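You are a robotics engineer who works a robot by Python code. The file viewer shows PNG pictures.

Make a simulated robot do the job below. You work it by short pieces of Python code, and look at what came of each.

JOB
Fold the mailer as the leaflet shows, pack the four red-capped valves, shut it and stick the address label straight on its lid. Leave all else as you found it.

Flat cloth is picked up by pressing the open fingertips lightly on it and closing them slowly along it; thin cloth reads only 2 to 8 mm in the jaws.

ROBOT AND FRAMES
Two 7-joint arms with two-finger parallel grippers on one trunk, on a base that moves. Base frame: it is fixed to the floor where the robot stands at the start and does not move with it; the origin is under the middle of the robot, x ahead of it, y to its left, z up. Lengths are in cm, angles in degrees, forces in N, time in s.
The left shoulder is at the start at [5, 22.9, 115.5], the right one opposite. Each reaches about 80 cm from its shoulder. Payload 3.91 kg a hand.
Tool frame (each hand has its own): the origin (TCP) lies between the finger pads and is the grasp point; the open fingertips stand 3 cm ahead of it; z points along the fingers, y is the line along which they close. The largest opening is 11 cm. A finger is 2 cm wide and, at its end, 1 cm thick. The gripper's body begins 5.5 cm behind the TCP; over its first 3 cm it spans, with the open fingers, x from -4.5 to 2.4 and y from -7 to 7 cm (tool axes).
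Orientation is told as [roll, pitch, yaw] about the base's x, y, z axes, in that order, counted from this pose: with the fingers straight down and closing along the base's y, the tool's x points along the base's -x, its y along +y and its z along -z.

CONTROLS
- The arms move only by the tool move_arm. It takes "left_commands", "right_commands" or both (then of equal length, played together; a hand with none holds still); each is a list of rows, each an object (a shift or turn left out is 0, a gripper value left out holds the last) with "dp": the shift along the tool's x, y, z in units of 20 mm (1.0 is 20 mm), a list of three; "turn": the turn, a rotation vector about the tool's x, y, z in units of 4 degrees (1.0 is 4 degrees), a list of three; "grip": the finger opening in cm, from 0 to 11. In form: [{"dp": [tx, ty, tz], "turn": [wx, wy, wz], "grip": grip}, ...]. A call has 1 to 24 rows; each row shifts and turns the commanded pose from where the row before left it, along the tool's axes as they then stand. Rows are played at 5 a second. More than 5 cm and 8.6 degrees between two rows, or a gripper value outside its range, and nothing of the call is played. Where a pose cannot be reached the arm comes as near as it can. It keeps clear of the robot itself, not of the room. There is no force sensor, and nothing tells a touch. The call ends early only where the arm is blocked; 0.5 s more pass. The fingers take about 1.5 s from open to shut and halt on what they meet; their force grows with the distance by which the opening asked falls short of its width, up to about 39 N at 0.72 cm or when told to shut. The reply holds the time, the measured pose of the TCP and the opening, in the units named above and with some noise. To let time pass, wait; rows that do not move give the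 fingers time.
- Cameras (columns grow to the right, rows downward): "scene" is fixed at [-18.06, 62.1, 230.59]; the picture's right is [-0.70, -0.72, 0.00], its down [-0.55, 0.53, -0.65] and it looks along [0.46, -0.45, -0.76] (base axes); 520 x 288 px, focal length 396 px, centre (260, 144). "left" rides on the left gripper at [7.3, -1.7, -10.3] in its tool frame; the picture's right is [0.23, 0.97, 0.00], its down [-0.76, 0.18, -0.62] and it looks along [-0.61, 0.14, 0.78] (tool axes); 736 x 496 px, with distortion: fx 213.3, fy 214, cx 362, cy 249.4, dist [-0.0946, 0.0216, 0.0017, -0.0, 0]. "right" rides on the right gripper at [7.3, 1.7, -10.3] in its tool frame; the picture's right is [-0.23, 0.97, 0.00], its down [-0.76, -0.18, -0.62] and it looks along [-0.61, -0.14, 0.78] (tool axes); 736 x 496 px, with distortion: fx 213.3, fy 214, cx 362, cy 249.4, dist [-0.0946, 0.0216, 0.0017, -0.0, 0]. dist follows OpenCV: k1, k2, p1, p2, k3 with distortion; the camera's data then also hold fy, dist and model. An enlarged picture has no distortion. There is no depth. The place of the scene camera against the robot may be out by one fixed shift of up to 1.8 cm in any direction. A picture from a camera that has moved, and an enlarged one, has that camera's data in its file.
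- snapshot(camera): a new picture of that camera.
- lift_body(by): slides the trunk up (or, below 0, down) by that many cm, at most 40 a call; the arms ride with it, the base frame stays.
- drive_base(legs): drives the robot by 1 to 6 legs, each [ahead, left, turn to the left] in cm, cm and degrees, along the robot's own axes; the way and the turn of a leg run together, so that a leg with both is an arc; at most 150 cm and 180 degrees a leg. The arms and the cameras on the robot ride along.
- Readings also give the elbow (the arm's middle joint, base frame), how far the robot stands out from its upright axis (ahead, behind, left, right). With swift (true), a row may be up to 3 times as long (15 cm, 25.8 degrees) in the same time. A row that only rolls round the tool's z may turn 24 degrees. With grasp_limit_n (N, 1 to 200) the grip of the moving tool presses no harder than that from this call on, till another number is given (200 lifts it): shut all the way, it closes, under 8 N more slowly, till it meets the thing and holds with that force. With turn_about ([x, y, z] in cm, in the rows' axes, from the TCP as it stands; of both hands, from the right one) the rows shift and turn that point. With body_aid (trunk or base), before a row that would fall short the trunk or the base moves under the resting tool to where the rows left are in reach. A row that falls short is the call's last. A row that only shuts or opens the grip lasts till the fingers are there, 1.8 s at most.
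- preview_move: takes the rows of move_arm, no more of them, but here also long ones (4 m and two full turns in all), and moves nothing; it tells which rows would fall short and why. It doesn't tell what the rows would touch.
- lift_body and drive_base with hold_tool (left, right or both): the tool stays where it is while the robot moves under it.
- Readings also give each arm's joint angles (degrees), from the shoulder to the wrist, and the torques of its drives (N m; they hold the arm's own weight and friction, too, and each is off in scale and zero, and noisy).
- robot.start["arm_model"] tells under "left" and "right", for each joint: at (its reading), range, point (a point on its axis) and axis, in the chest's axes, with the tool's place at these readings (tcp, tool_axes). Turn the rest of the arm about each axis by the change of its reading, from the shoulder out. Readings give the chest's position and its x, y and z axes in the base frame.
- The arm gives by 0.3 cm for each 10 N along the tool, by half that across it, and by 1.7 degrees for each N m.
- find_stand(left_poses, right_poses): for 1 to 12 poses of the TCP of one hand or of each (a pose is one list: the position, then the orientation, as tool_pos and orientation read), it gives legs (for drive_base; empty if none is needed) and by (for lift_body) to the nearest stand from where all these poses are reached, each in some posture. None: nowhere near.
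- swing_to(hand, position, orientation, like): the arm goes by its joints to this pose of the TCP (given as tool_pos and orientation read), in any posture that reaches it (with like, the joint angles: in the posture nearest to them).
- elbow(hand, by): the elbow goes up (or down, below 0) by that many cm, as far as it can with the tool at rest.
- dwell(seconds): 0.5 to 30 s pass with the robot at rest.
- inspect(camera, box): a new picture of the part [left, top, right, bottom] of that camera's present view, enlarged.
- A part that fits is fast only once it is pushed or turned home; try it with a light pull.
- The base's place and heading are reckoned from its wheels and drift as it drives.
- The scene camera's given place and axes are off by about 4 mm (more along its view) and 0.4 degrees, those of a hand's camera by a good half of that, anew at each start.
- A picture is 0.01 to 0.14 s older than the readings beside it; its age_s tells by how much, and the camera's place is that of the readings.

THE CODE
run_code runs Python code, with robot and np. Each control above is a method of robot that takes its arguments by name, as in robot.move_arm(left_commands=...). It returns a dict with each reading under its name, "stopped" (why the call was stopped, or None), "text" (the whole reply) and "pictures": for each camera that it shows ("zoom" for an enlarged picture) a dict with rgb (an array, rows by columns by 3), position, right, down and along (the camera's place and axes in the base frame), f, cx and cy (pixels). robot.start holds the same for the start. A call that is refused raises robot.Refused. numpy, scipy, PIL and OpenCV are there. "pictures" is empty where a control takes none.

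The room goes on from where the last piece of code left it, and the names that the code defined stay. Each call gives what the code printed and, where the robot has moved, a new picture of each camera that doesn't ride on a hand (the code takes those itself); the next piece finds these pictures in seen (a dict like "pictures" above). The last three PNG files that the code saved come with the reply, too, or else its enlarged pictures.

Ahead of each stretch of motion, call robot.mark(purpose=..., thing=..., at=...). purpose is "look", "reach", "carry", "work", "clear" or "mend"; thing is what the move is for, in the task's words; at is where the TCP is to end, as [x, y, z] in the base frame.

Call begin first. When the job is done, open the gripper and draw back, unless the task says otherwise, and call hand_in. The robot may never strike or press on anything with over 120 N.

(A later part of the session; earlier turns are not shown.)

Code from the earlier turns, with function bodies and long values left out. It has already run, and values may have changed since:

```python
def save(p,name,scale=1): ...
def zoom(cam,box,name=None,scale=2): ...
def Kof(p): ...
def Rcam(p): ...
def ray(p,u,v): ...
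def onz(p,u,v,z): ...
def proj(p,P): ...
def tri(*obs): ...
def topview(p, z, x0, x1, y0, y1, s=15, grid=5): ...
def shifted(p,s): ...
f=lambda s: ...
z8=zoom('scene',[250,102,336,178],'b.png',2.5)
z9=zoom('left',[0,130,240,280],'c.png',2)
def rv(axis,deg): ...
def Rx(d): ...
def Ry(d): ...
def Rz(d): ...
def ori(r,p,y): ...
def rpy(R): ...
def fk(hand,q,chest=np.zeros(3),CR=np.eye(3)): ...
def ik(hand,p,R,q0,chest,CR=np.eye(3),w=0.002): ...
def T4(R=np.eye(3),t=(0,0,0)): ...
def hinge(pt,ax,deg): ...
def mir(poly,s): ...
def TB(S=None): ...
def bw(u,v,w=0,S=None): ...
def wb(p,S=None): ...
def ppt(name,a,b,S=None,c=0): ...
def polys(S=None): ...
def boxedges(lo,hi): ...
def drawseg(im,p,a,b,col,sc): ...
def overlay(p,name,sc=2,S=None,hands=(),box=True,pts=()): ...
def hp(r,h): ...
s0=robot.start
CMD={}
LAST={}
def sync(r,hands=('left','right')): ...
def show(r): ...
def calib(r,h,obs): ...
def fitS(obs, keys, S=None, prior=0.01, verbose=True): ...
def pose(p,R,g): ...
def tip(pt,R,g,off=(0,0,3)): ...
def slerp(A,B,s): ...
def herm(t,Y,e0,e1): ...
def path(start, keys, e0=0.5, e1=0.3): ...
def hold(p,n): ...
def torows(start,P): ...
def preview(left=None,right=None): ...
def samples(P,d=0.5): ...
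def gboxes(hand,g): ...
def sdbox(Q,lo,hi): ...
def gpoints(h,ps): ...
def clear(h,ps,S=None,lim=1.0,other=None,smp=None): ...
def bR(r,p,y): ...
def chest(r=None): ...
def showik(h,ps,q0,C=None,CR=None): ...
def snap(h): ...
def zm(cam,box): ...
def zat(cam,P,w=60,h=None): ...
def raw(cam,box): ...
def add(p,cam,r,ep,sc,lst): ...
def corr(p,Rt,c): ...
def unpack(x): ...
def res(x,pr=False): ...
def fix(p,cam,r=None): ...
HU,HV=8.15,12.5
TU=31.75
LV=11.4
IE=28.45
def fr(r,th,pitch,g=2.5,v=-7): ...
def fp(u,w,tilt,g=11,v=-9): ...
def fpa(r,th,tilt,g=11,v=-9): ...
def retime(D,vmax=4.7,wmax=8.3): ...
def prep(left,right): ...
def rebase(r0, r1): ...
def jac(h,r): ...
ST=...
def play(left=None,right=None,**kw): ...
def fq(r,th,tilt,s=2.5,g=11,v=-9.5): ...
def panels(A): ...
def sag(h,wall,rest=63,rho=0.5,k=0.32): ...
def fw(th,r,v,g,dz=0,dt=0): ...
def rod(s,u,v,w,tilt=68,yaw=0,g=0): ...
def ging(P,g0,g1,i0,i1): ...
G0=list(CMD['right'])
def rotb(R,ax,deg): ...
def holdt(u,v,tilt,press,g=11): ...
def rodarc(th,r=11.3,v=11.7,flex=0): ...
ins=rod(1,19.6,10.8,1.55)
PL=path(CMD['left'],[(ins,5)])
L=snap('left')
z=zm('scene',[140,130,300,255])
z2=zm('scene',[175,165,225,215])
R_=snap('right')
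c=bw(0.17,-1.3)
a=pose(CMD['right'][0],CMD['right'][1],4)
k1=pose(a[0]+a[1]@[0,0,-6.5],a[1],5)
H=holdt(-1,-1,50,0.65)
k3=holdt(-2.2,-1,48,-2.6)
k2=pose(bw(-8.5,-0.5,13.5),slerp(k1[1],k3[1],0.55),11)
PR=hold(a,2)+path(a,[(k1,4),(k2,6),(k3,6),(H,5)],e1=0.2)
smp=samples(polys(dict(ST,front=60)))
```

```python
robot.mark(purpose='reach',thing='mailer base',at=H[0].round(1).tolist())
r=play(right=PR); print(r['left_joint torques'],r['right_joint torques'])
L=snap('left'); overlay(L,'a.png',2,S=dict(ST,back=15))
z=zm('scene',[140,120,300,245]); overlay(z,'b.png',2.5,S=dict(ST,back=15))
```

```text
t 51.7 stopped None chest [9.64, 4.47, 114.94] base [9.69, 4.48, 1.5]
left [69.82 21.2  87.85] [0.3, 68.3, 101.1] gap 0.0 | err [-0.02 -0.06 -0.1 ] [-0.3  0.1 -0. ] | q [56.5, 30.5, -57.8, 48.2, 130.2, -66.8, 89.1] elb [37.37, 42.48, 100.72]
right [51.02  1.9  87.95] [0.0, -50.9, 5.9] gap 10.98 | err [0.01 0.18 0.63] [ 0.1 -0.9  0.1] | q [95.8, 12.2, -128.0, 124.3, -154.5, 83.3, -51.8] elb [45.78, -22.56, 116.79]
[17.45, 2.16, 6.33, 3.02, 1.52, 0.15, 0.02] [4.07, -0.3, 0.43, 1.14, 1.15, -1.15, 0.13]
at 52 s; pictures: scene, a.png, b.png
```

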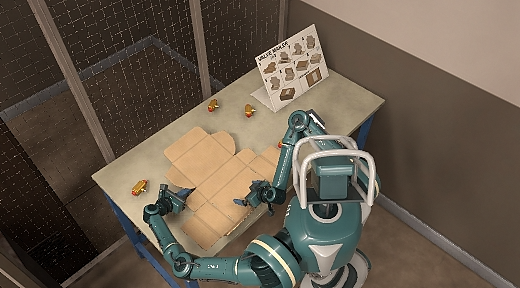

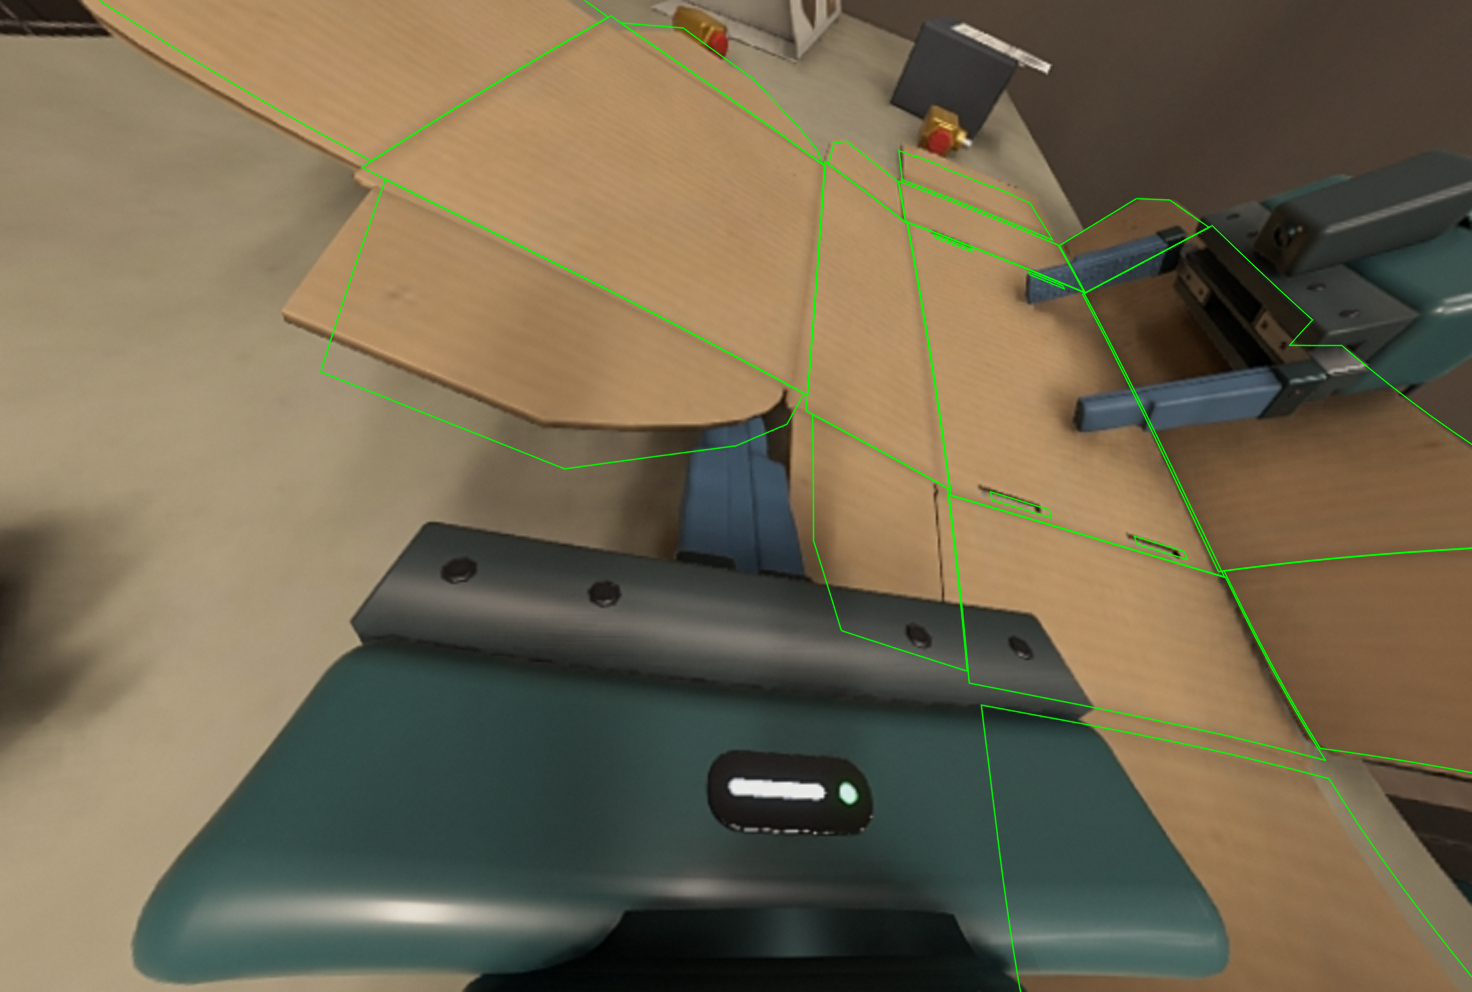

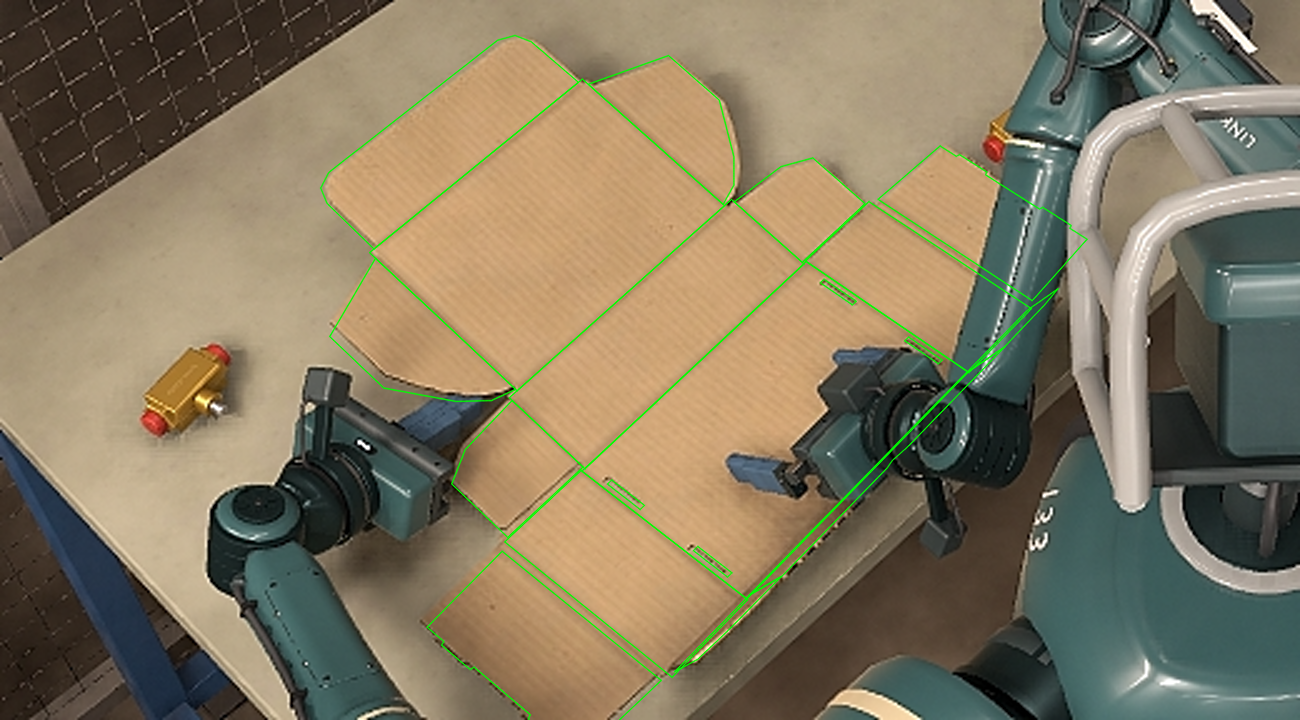

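```python
ob=[(L,2,'base',5.94,11.86,980,488),(L,2,'base',2.63,11.86,1040,508),(L,2,'base',-2.63,11.86,1128,535),(L,2,'base',-5.94,11.86,1179,553),(L,2,'base',5.94,-11.86,933,233),
(L,2,'dustL',28.62,18.2,283,315),(L,2,'dustL',22.9,18.2,543,422),(L,2,'lid',16.16,LV,785,392),(L,2,'lid',TU,LV,354,173),
(z,2.5,'base',5.94,11.86,606,479),(z,2.5,'base',-5.94,11.86,728,572),(z,2.5,'base',5.94,-11.86,823,282),(z,2.5,'lid',TU,LV,372,251),(z,2.5,'lid',TU,-LV,586,81),(z,2.5,'dustL',28.62,18.2,331,323),(z,2.5,'base',7.5,-IE,943,147),(z,2.5,'base',7.5,IE,421,621)]
ST=fitS(ob,['x','y','yaw','back','lid','dustL'],S=dict(ST,back=15))
_,p,R,g=hp(LAST,'left'); print('rod tip',wb(p+R@[0,0,3]).round(2),'holder',wb(CMD['right'][0]+CMD['right'][1]@[1,0,3]).round(2))
def rodarc(th,r,v,tilt,o=1.3):
    t=np.radians(th)
    return rod(1,HU+r*np.cos(t)+o*np.sin(t),v,-0.13+r*np.sin(t)-o*np.cos(t),tilt=tilt)
keys=[(rodarc(24,11.2,12.8,72),3),(rodarc(42,11,12.1,80),4),(rodarc(65,10.4,11.7,83),4),(rodarc(90,9.8,11.4,80),4),(rodarc(113,9.4,11.0,76),4),(rodarc(133,9.3,10.7,72),5)]
PL=path(CMD['left'],keys); preview(left=PL)
for (ps,n),th in zip(keys,(24,42,65,90,113,133)): print(th,clear('left',ps,dict(ST,back=th-1.5,lid=6,dustL=6),other=CMD['right']),'|',clear('right',CMD['right'],dict(ST,back=th-1.5,lid=8,dustL=6)))
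```

```text
{'x': 54.02, 'y': 3.09, 'yaw': 4.99, 'back': 13.42, 'lid': 0.45, 'dustL': 12.53} res [-1.  3. -1.  3. -2.  4. -2.  2. -3.  1.  5. -1.  4.  1.  0. -3.  0.  1.
 -2. -2. -6. -1. -3. -3. -4. -3. -3. -3. -2. -2. -3. -2. -2. -2.]
rod tip [17.6  13.89  1.46] holder [-1.46 -1.08 -0.65]
preview(24): every row is in reach
24 dustL[f+:-0.2 F+:-0.1 F-:0.0] | base[f+:-0.3 f-:-0.3] front[body:-0.7] table:-0.37
42 lid[f+:0.5 f-:1.0] dustL[F+:-0.3 f+:0.1 F-:0.7] | base[f+:-0.3 f-:-0.3] front[body:-0.7] table:-0.37
65 lid[f+:0.2] beL[ctl:0.8] dustL[F+:-0.1 f+:0.2] | base[f+:-0.3 f-:-0.3] front[body:-0.7] table:-0.37
90 back[f+:1.0] lid[f+:0.3] dustL[F+:0.3 f+:0.3] | base[f+:-0.3 f-:-0.3] front[body:-0.7] table:-0.37
113 back[f+:0.9] lid[f+:0.1 f-:0.9] dustL[f+:0.0 F+:0.3 body:0.5] | base[f+:-0.3 f-:-0.3] front[body:-0.7] table:-0.37
133 back[f-:1.0 f+:1.0] lid[f+:0.1 f-:0.6] dustL[f+:0.1 body:0.4 F+:0.7] | base[f+:-0.3 f-:-0.3] front[body:-0.7] table:-0.37
at 52 s; pictures: scene
```

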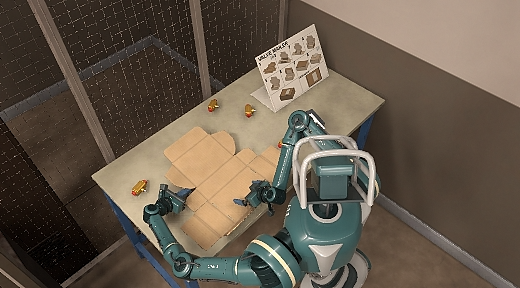

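```python
robot.mark(purpose='work',thing='mailer back wall',at=PL[-1][0].round(1).tolist())
r=play(left=PL); print(r['left_joint torques'],r['right_joint torques'])
Sx=dict(ST,back=130,lid=6,dustL=6)
L=snap('left'); overlay(L,'a.png',2,S=Sx)
z=zm('scene',[150,130,310,255]); overlay(z,'b.png',2.5,S=Sx)
R_=snap('right'); overlay(R_,'c.png',2,S=Sx)
```

```text
t 56.8 stopped None chest [9.54, 4.54, 114.87] base [9.69, 4.48, 1.4]
left [55.86 17.02 94.25] [-2.1, 72.9, 93.5] gap 0.0 | err [0.27 0.19 0.48] [-0.9 -0.7  0.5] | q [43.6, 51.5, -54.2, 97.2, 130.7, -51.0, 103.9] elb [28.6, 50.91, 100.94]
right [50.99  1.86 87.96] [0.0, -50.9, 5.9] gap 10.98 | err [-0.02  0.14  0.64] [ 0.1 -0.9  0.1] | q [96.0, 12.2, -127.9, 124.5, -154.4, 83.4, -51.8] elb [45.81, -22.43, 116.82]
[6.39, 2.61, 2.32, 4.15, 0.45, -1.48, -0.02] [4.53, -1.03, 0.78, 0.37, 1.34, -1.27, 0.06]
at 57 s; pictures: scene, a.png, b.png, c.png
```

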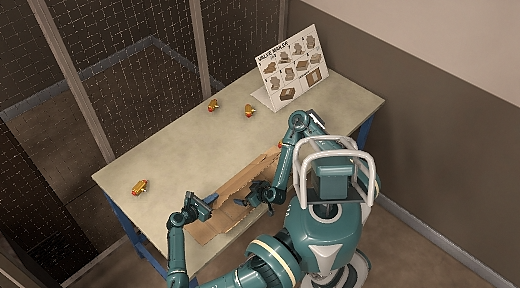

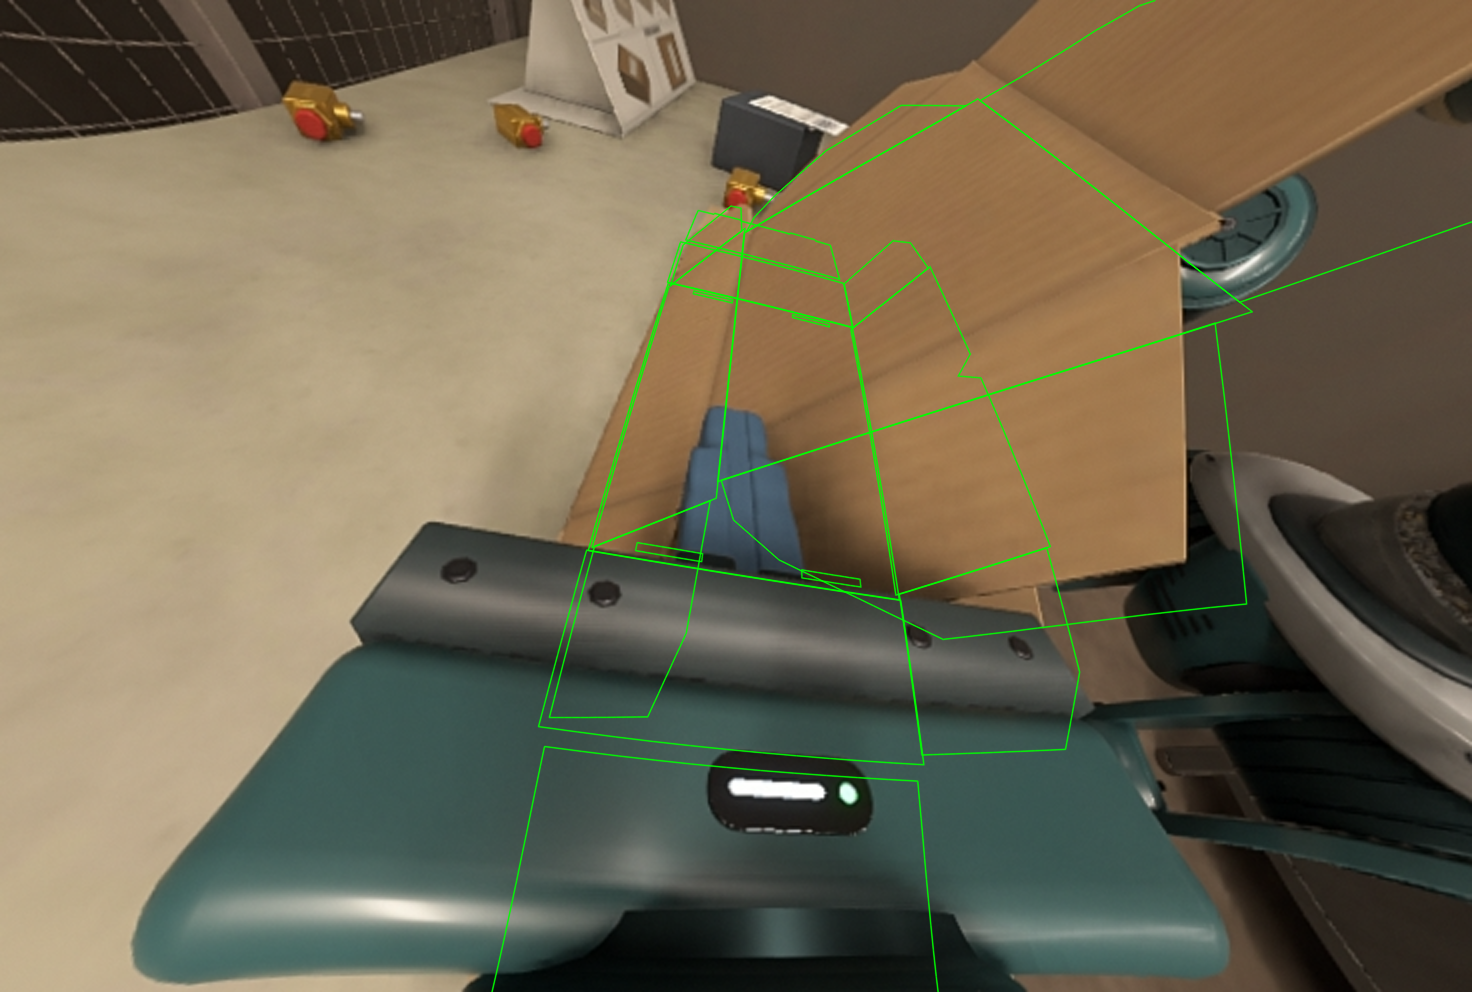

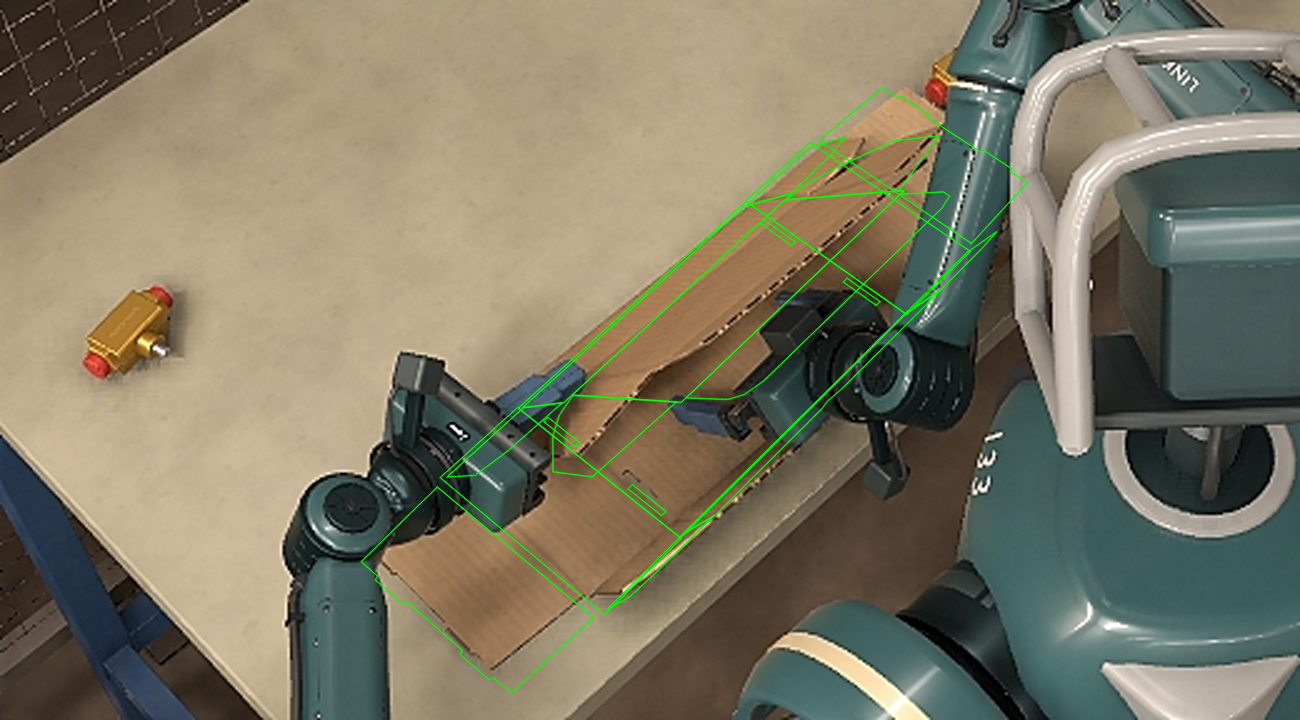

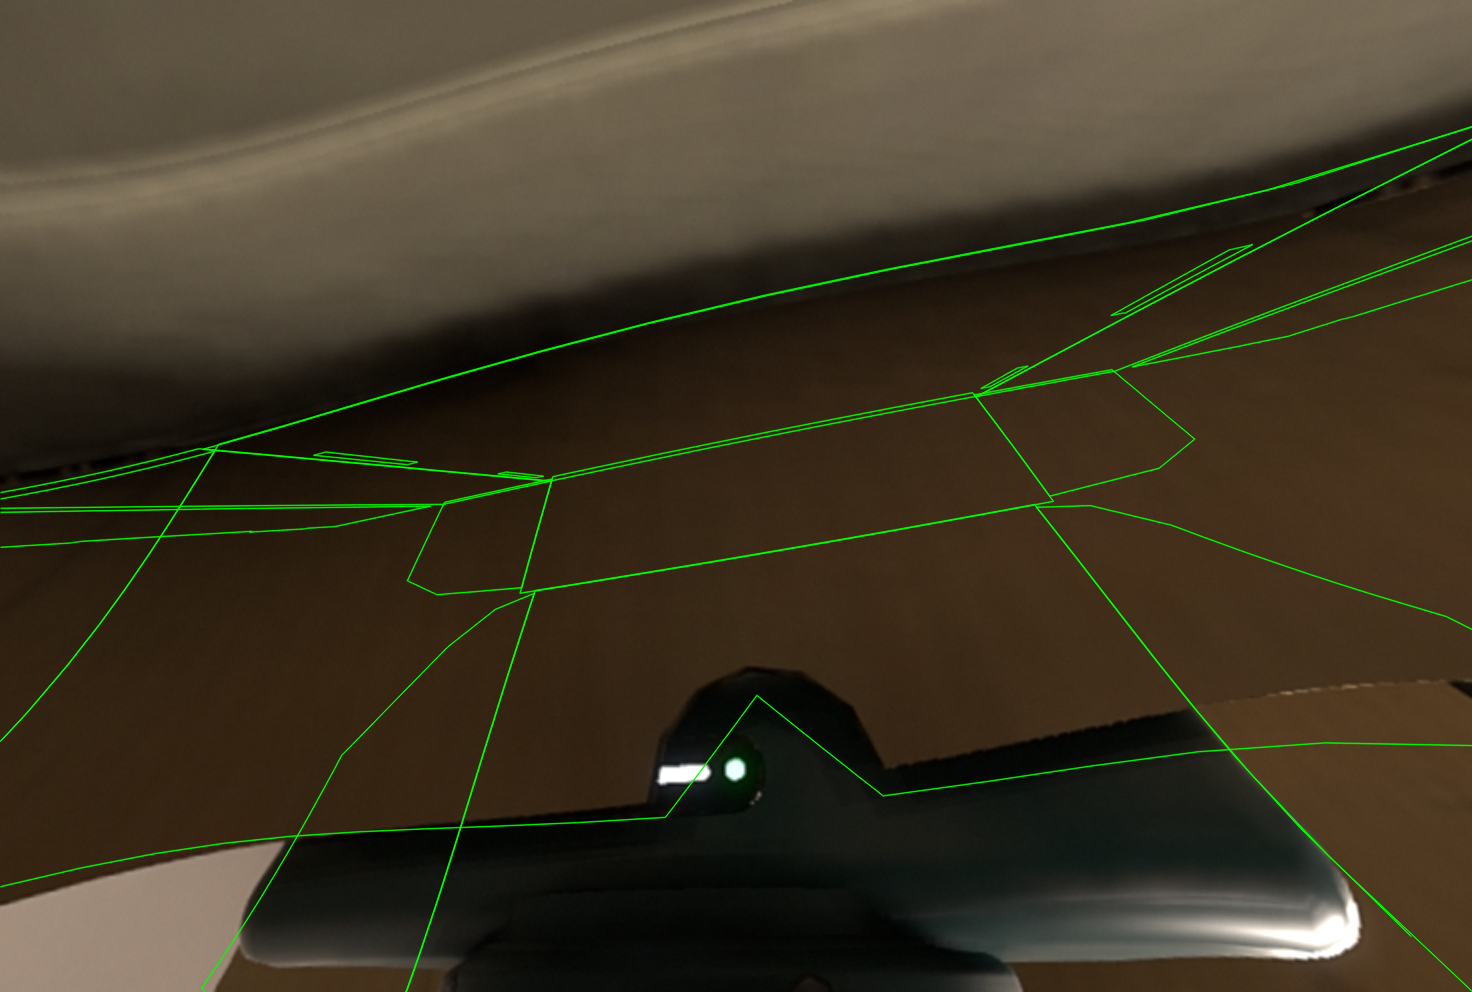

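```python
ob=[(L,2,'dustL',28.62,18.2,1186,562),(L,2,'lid',TU,LV,1222,217),(L,2,'lid',TU,-LV,973,61),(L,2,'lid',31.1,LV,1181,247),
(z,2.5,'base',-5.94,11.86,657,500),(z,2.5,'base',-2.63,11.86,625,473),(z,2.5,'base',7.5,-IE,903,88),(z,2.5,'base',-7.5,IE,492,668),(z,2.5,'dustL',28.62,18.2,573,458),(z,2.5,'lid',TU,LV,640,392)]
S=fitS(ob,['x','y','yaw','back','lid','dustL'],S=Sx,prior=0.1)
print(clear('left',list(hp(LAST,'left')[1:]),S))
overlay(L,'a.png',2,S=S); z2=zm('scene',[180,180,240,235]); overlay(z2,'b.png',2.5,S=S)
```

```text
{'x': 54.54, 'y': 2.59, 'yaw': 1.23, 'back': 137.07, 'lid': -11.63, 'dustL': 14.19} res [  2.   2.   1.   6.  -0.   2.  -1.  -3.  -4.   2.  -3.   0.   0.   2.
  -4.   3.   2.  -4.  11. -24.]
lid[f+:0.3 f-:0.9] dustL[f+:0.1 body:0.5 F+:0.8]
at 57 s; pictures: a.png, b.png
```

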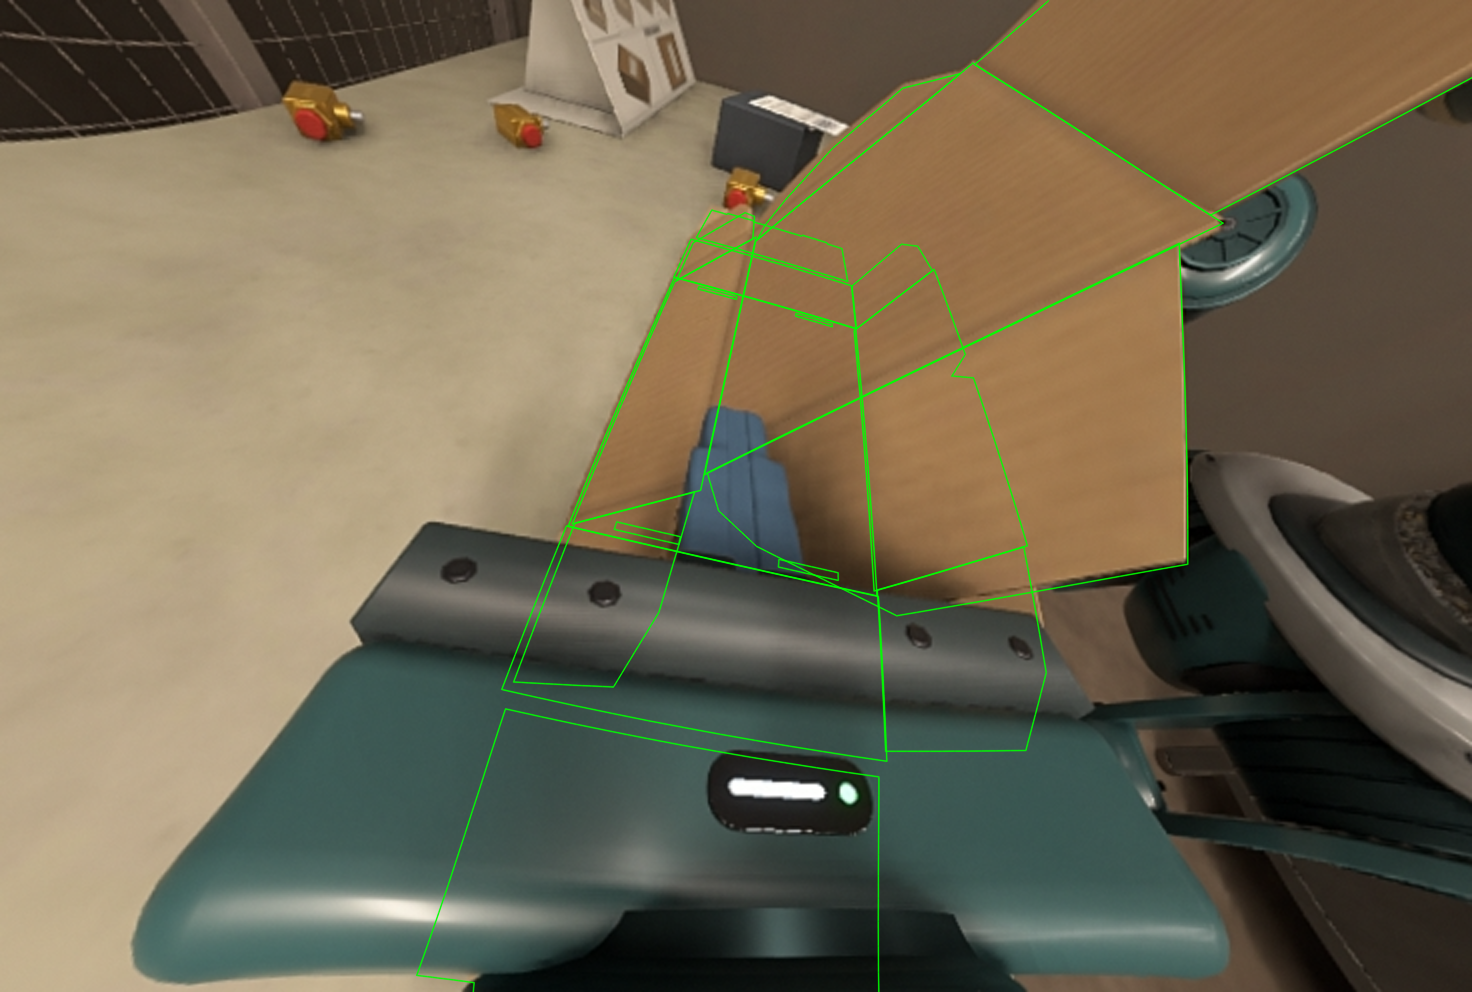

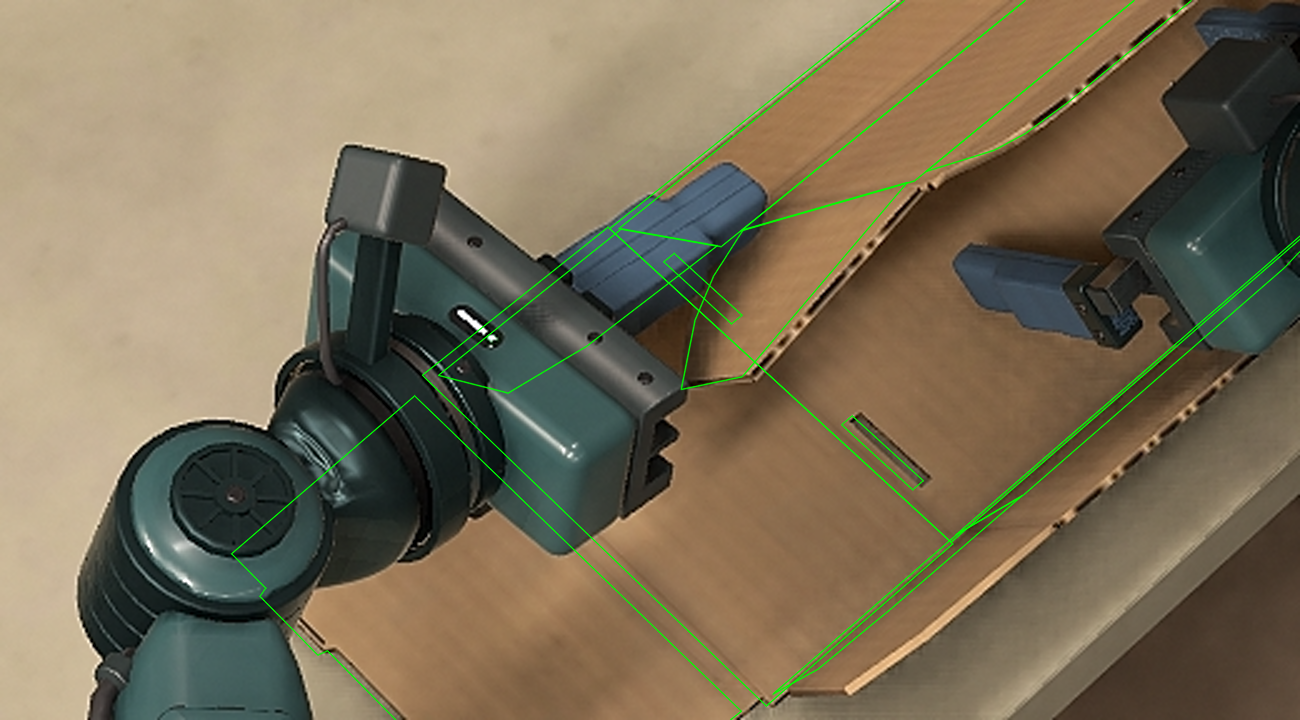

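```python
ST.update(x=S['x'],y=S['y'],yaw=S['yaw'])
keys=[(rodarc(118,9.8,12.2,76),3),(rodarc(96,10.3,12.8,80),4),(rodarc(74,10.6,13.4,80),4)]
PL=path(CMD['left'],keys)
robot.mark(purpose='clear',thing='mailer back wall',at=PL[-1][0].round(1).tolist())
r=play(left=PL); print(r['left_joint torques'],r['right_joint torques'])
Sx=dict(ST,back=90,lid=0,dustL=0)
L=snap('left'); overlay(L,'a.png',2,S=Sx)
z=zm('scene',[150,115,310,240]); overlay(z,'b.png',2.5,S=Sx)
```

```text
t 60.2 stopped None chest [9.54, 4.56, 114.89] base [9.69, 4.48, 1.5]
left [66.69 19.36 95.53] [-0.6, 80.2, 90.6] gap 0.0 | err [0.18 0.15 0.03] [-0.2 -0.1 -0. ] | q [55.9, 32.6, -52.0, 56.4, 137.5, -75.3, 90.4] elb [36.92, 43.42, 100.69]
right [51.    1.89 87.95] [0.0, -50.9, 5.9] gap 10.98 | err [-0.01  0.17  0.63] [ 0.1 -0.9  0.1] | q [96.0, 12.2, -128.0, 124.4, -154.5, 83.4, -51.8] elb [45.81, -22.43, 116.82]
[15.0, 1.55, 5.2, 2.37, 0.94, -0.03, -0.06] [4.69, -0.06, 0.76, 1.03, 1.18, -1.17, 0.05]
at 60 s; pictures: scene, a.png, b.png
```

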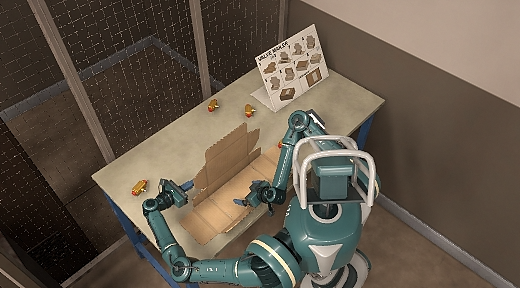

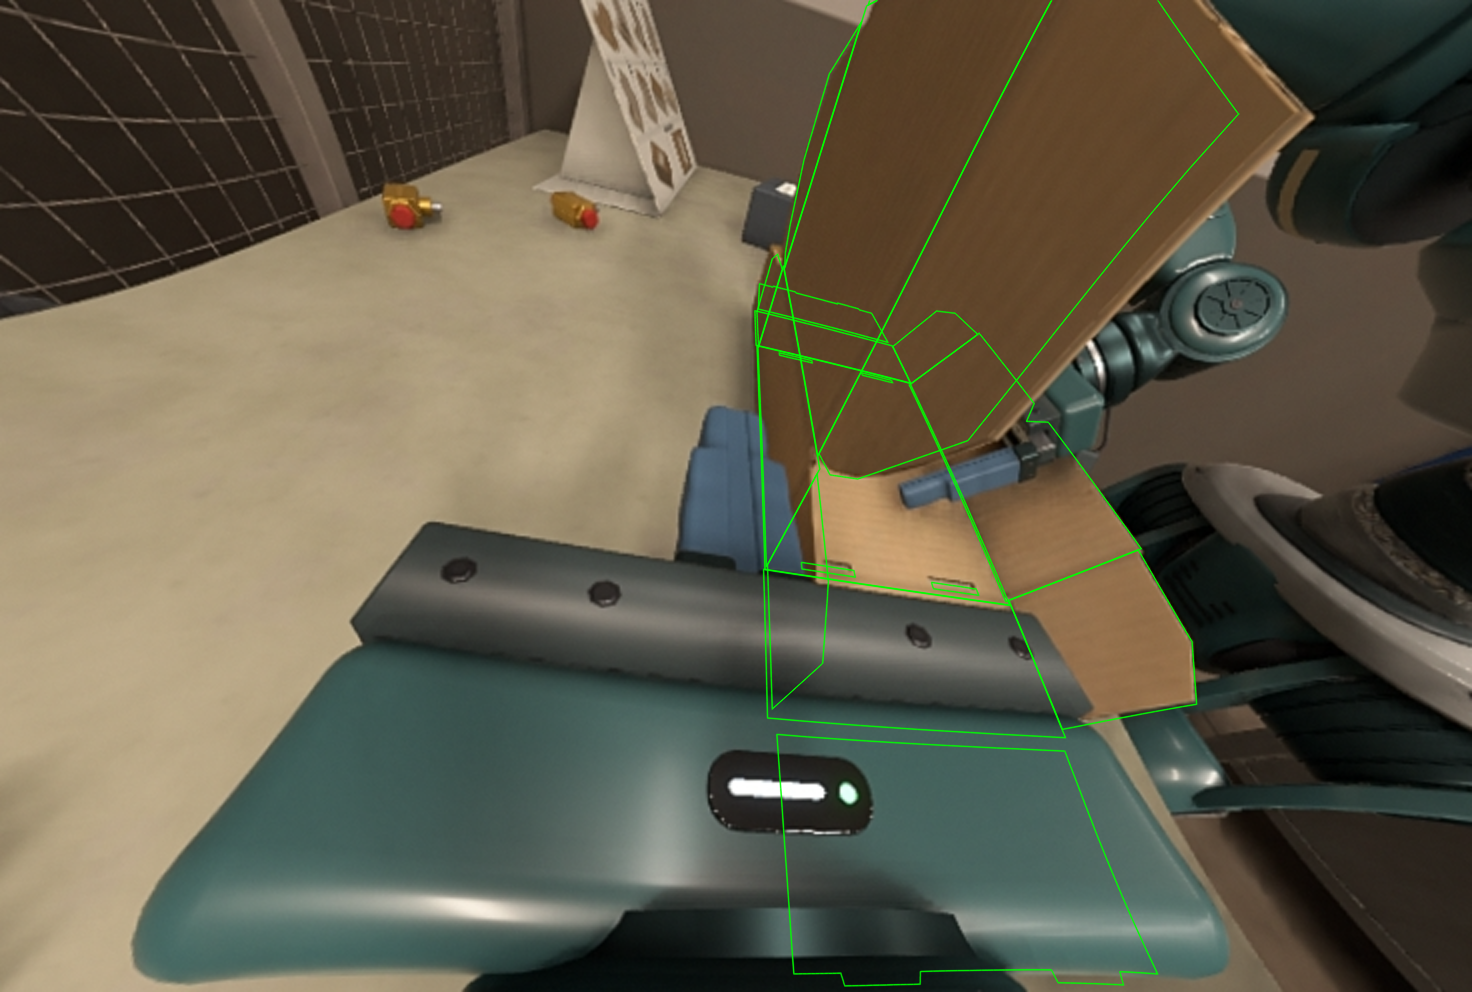

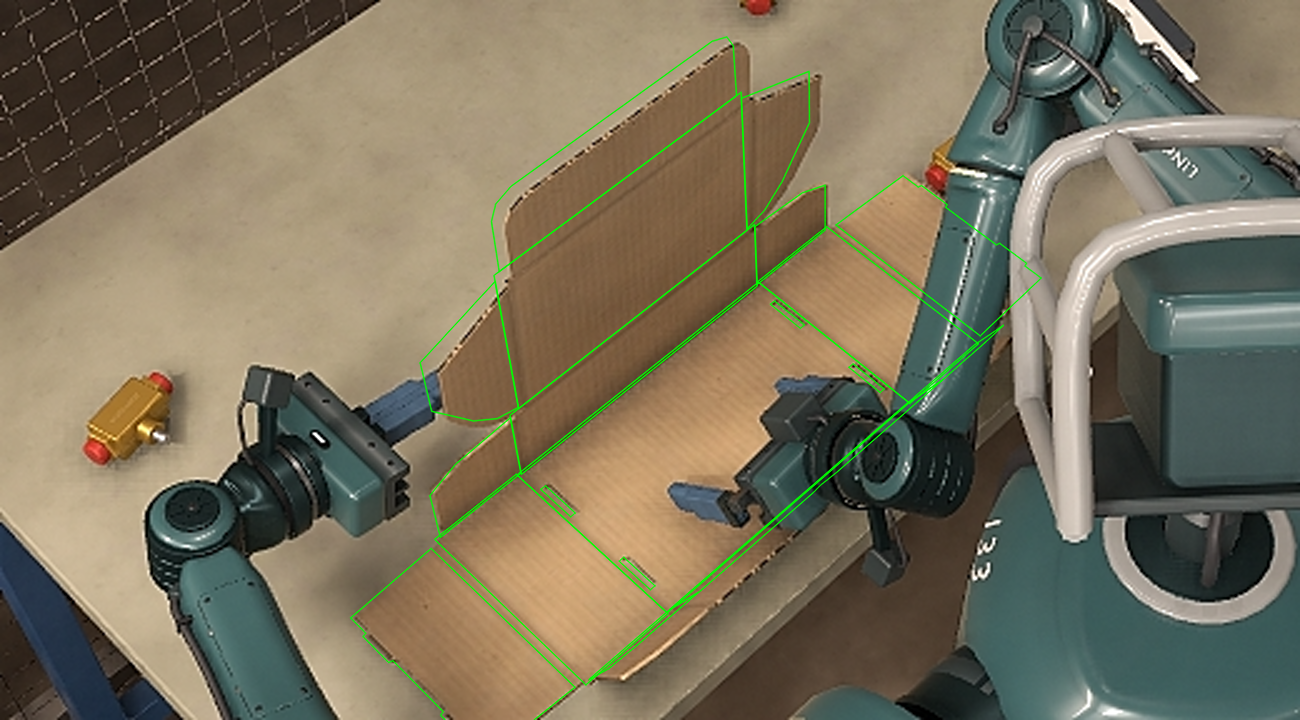

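```python
ob=[(L,2,'dustL',28.62,18.2,1312,119),(L,2,'feL',-14.06,19.87,1195,704),(L,2,'base',-5.94,11.86,974,584),(L,2,'base',2.63,11.86,850,567),
(z,2.5,'base',-5.94,11.86,653,585),(z,2.5,'base',5.94,11.86,545,487),(z,2.5,'base',5.94,-11.86,775,301),(z,2.5,'base',7.5,-IE,905,177),(z,2.5,'base',7.5,IE,353,616),(z,2.5,'dustL',28.62,18.2,440,370),(z,2.5,'dustR',28.62,-18.2,821,76),(z,2.5,'lid',TU,LV,508,281),(z,2.5,'lid',TU,-LV,750,97),(z,2.5,'beL',14.06,19.87,430,494),(z,2.5,'beR',14.06,-19.87,826,185),(z,2.5,'feL',-14.06,19.87,623,680)]
ST=fitS(ob,['x','y','yaw','back','lid','dustL','front'],S=Sx,prior=0.1)
zA=zm('left',[170,70,420,140]); save(zA,'a.png',2)
zB=fix(z8,'scene'); zC=zm('scene',[195,85,281,133]); save(zC,'b.png',2.5)
print(zA['rgb'].shape)
```

```text
{'x': 54.57, 'y': 2.48, 'yaw': 1.49, 'back': 92.75, 'lid': -1.16, 'dustL': 3.57, 'front': 52.32} res [-7. 21.  2.  2.  3.  6.  5.  5.  1.  2. -1.  0. -2.  0. -3. -3. -0.  2.
 -7.  3. -5. -1. -5.  1. -1.  0.  4.  4.  1.  1. -2.  1.]
(499, 736, 3)
at 60 s; pictures: a.png, b.png
```

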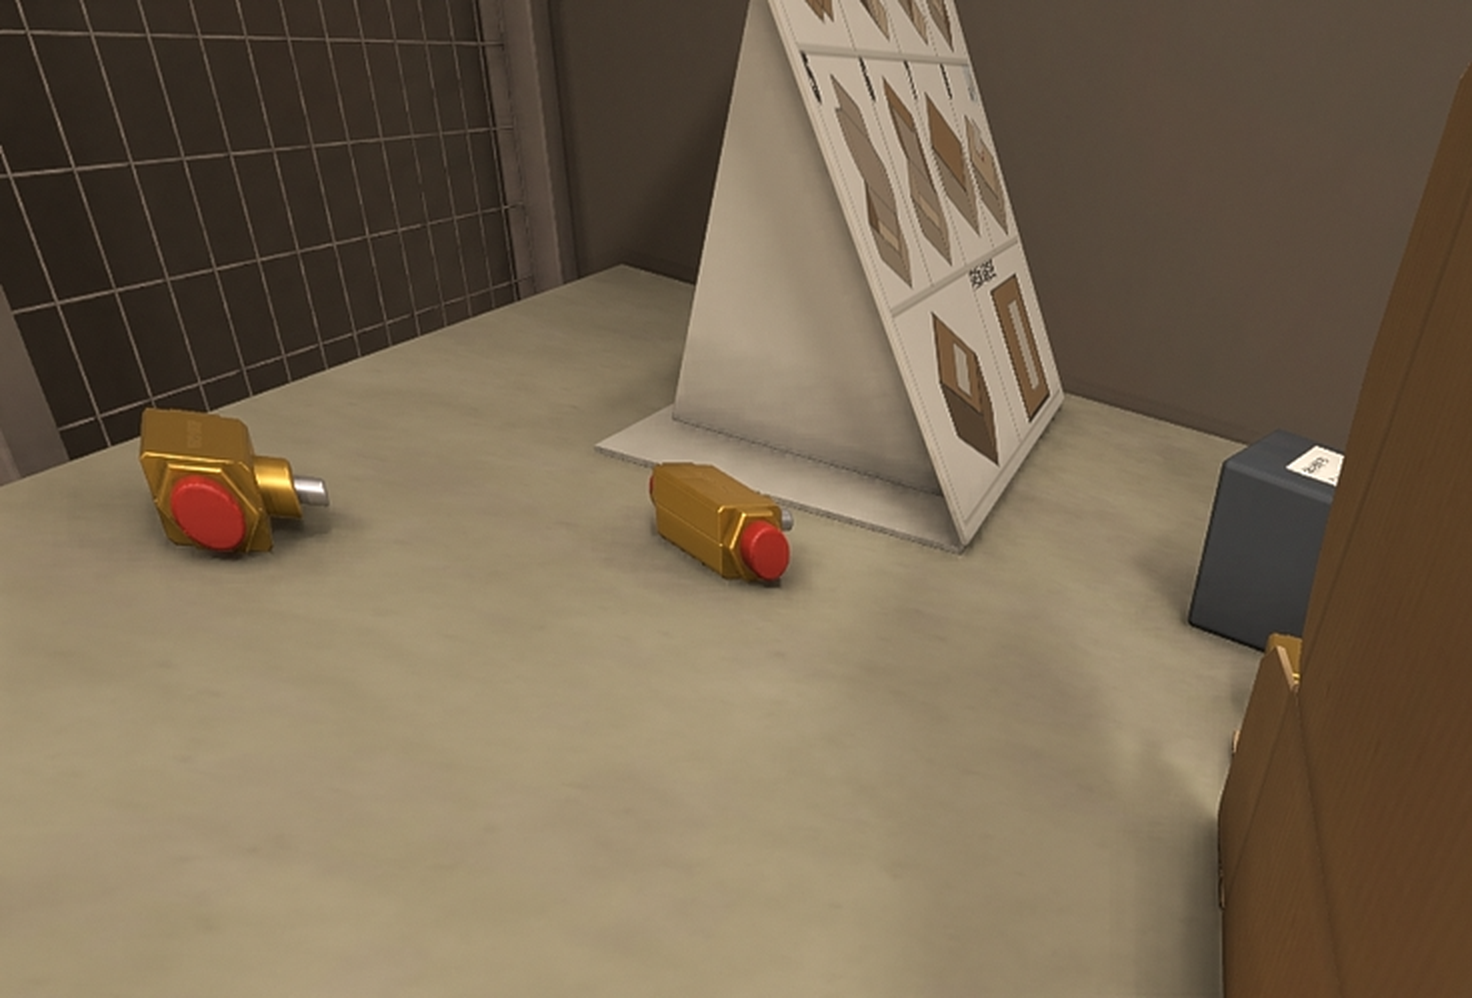

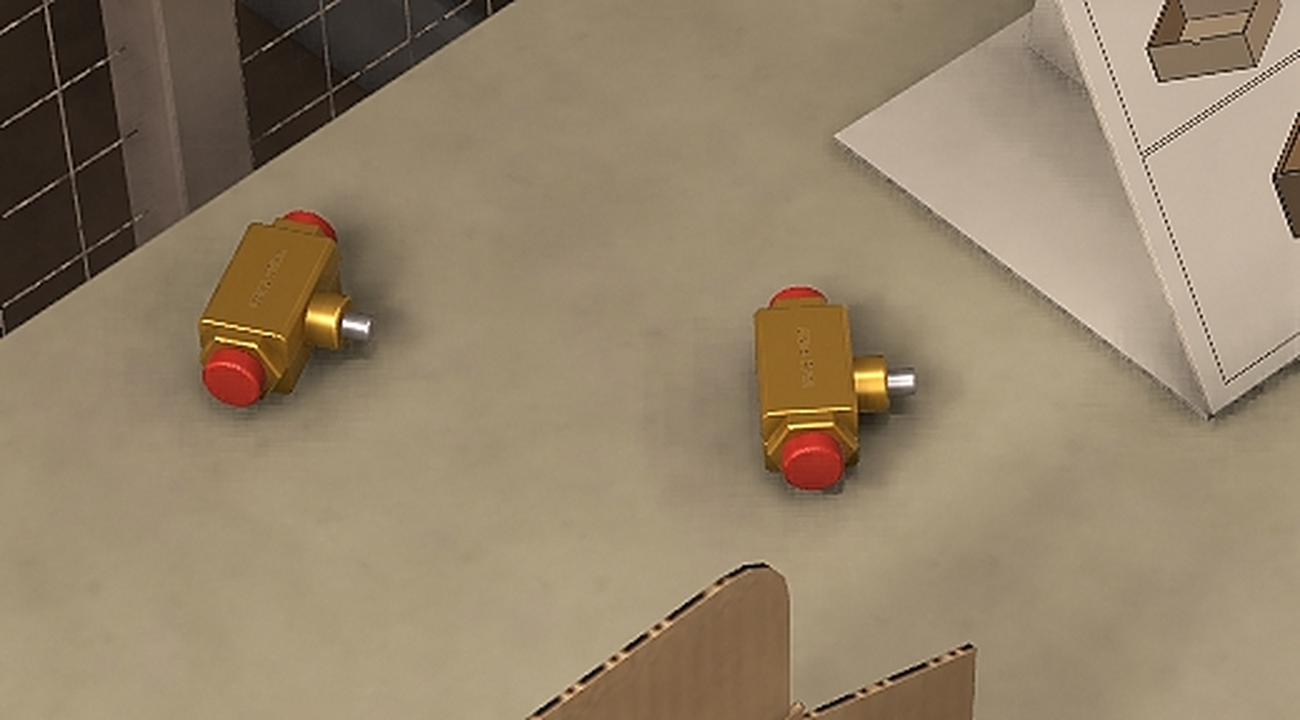

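```python
def t2(a,sa,pa,b,sb,pb): return tri((a,pa[0]/sa,pa[1]/sa),(b,pb[0]/sb,pb[1]/sb))
print('V4 cap',t2(zA,2,(205,515),zC,2.5,(232,381)),'stem',t2(zA,2,(326,492),zC,2.5,(370,327)))
print('V3 cap',t2(zA,2,(768,553),zC,2.5,(812,466)),'stem',t2(zA,2,(792,520),zC,2.5,(915,380)))
z9f=fix(z9,'left',s0)
print('V2 stem',t2(z9f,2,(1153,533),zB,2.5,(625,419)))
for n,a,b in [('lab nl',(471,376),(832,309)),('lab fl',(607,747),(702,160)),('lab fr',(223,636),(826,107)),('disp nl bottom',(892,415),(746,374)),('disp fl top',(727,830),(640,147)),('disp fr top',(168,676),(832,66)),('disp nl top',(640,528),(757,284))]: print(n,t2(z9f,2,a,zB,2.5,b))
```

```text
V4 cap (array([100.86, -18.22,  86.6 ]), [0.22, 0.22]) stem (array([ 99.45, -23.22,  86.65]), [0.14, 0.14])
V3 cap (array([ 84.33, -29.6 ,  86.59]), [0.22, 0.22]) stem (array([ 84.69, -34.77,  86.67]), [0.14, 0.14])
V2 stem (array([ 56.13, -30.1 ,  86.71]), [0.1, 0.1])
lab nl (array([ 50.81, -38.21,  92.9 ]), [0.13, 0.13])
lab fl (array([ 61.7 , -41.05,  92.94]), [0.01, 0.01])
lab fr (array([ 59.82, -48.27,  92.95]), [0.02, 0.02])
disp nl bottom (array([ 54.71, -37.44,  85.28]), [0.01, 0.01])
disp fl top (array([ 64.55, -39.66,  92.77]), [0.06, 0.06])
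disp fr top (array([ 61.66, -50.81,  92.81]), [0.06, 0.06])
disp nl top (array([ 54.41, -37.  ,  92.68]), [0.01, 0.01])
at 60 s; pictures: none, as the robot has not moved
```

```python
def boxpts(c,half,yaw,d=0.6):
    g=[np.linspace(-h,h,int(2*h/d)+2) for h in half]; P=np.array(np.meshgrid(*g)).reshape(3,-1).T
    P=P[(np.abs(np.abs(P)-half)<1e-6).any(1)]; return P@Rz(yaw).T+c
OBST={'V2':boxpts(np.array([59.6,-30.5,86.7]),np.array([3.3,4.5,1.7]),-2),'disp':boxpts(np.array([57.3,-43.9,89]),np.array([6.3,6,4]),-14.6),
      'V1':boxpts(np.array([86,33.7,86.7]),np.array([3.3,4.5,1.7]),15),'V3':boxpts(np.array([87,-32.6,86.7]),np.array([3.3,4.5,1.7]),48)}
def smpl(S): return dict(samples(polys(S)),**OBST)
def check(PL,PR,Sf,step=2,lim=1.0,idx=None):
    n=max(len(PL or []),len(PR or []))
    for i in (idx or list(range(0,n-1,step))+[n-1]):
        a=PL[min(i,len(PL)-1)] if PL else CMD['left']; b=PR[min(i,len(PR)-1)] if PR else CMD['right']
        smp=smpl(Sf(i) if callable(Sf) else Sf); x=clear('left',a,smp=smp,lim=lim,other=b); y=clear('right',b,smp=smp,lim=lim)
        if x or y: print(i,'L',x,'| R',y)
ST['front']=62
def vert(u,v,w,g,yaw=0,pitch=0,roll=0,off=(0,0,3)): return tip(bw(u,v,w),Rz(ST['yaw'])@Rx(roll)@Ry(pitch)@ori(0,0,yaw),g,off=off)
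a=CMD['left']; HL=vert(0.3,5.5,-0.85,11)
k1=rod(1,11,21,9.5,tilt=72,g=3); k3=vert(-0.2,8,3,11,yaw=5,roll=-6)
k2=pose(bw(2,24,11),slerp(k1[1],k3[1],0.5),8)
PL=path(a,[(k1,4),(k2,6),(k3,7),(HL,5)],e1=0.2)
def fs(r,th,pitch,g=5,v=-8):
    t=np.radians(th); return vert(-HU-r*np.cos(t),v,-0.13+r*np.sin(t),g,pitch=pitch,off=(-1,0,3))
b=CMD['right']
PR=hold(b,3)+path(b,[(vert(-4.5,-2.5,5.5,8,pitch=-34),4),(vert(-10.5,-6,9.2,5,pitch=-12),5),(vert(-14.0,-8,7.5,5,pitch=-4),4),(vert(-13.6,-8,4.7,5,pitch=-4),4)])
P2=path(PR[-1],[(fs(5.5,75,-4),3),(fs(5.5,92,-6),3),(fs(5.6,112,-10),3),(fs(5.7,131,-14),4)],e0=0.3)
preview(PL,PR); check(PL,PR,ST)
for i,th in ((2,80),(5,94),(8,114),(12,133)): print(th,clear('right',P2[i],dict(ST,front=th),other=HL),'|',clear('left',HL,dict(ST,front=th)))
```

```text
preview(23): every row is in reach
0 L  | R base[f+:-0.4 f-:-0.4] front[body:-1.1] table:-0.37
2 L  | R base[f+:-0.4 f-:-0.4] front[body:-1.1] table:-0.37
12 L dustL[body:-0.4 ctl:0.1] | R 
18 L base[f+:0.9] sideL[f+:0.9] | R 
20 L base[f+:-0.5 f-:-0.4] sideL[f+:0.3] table:-0.28 | R 
21 L base[f-:-0.4 f+:-0.3] sideL[f+:0.5] table:-0.57 | R 
80 front[f+:0.4 f-:0.4] feR[f-:0.8] | base[f-:-0.4 f+:-0.3] sideL[f+:0.5] table:-0.57
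94 front[f-:0.3 f+:0.3] feR[f-:0.8] | base[f-:-0.4 f+:-0.3] sideL[f+:0.5] table:-0.57
114 front[f-:0.3 f+:0.4] feR[f-:0.8] | base[f-:-0.4 f+:-0.3] sideL[f+:0.5] table:-0.57
133 front[f+:0.3 f-:0.3] feR[f-:0.8] other[ctl:2.7] | base[f-:-0.4 f+:-0.3] sideL[f+:0.5] table:-0.57
at 60 s; pictures: scene
```

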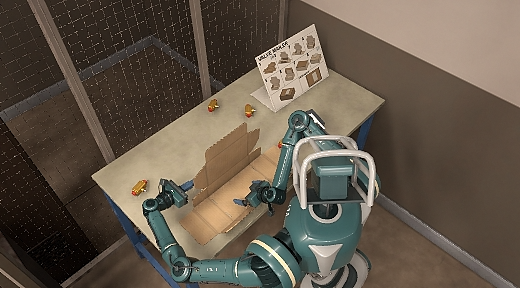

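```python
k2=pose(bw(-1.5,25.5,11),slerp(k1[1],k3[1],0.5),8); k3=vert(-0.8,9,3,11,yaw=5,roll=-6)
PL=path(a,[(rod(1,10.5,22,9.5,tilt=72,g=3),4),(k2,6),(k3,7),(HL,5)],e1=0.2)
check(PL,PR,ST,step=1,idx=list(range(4,19)))
robot.mark(purpose='reach',thing='mailer front wall',at=PR[-1][0].round(1).tolist())
r=play(PL,PR)
L=snap('left'); overlay(L,'a.png',2)
R_=snap('right'); overlay(R_,'b.png',2)
```

```text
18 L base[f+:0.9] sideL[f+:0.9] | R 
t 65.4 stopped None chest [9.53, 4.58, 114.97] base [9.69, 4.48, 1.5]
left [54.93  8.21 88.31] [0.0, -0.2, 1.6] gap 10.98 | err [0.2  0.22 0.88] [ 0.  -0.2  0.1] | q [71.4, 17.3, -80.0, 90.4, 72.2, -94.2, 71.2] elb [42.86, 35.63, 105.27]
right [40.8  -5.76 92.98] [-0.1, -4.2, 1.7] gap 4.99 | err [-0.17  0.12  0.01] [-0.1 -0.2  0.2] | q [105.5, 35.8, -112.3, 133.9, -94.1, 72.6, -83.3] elb [40.87, -34.46, 121.36]
at 65 s; pictures: scene, a.png, b.png
```

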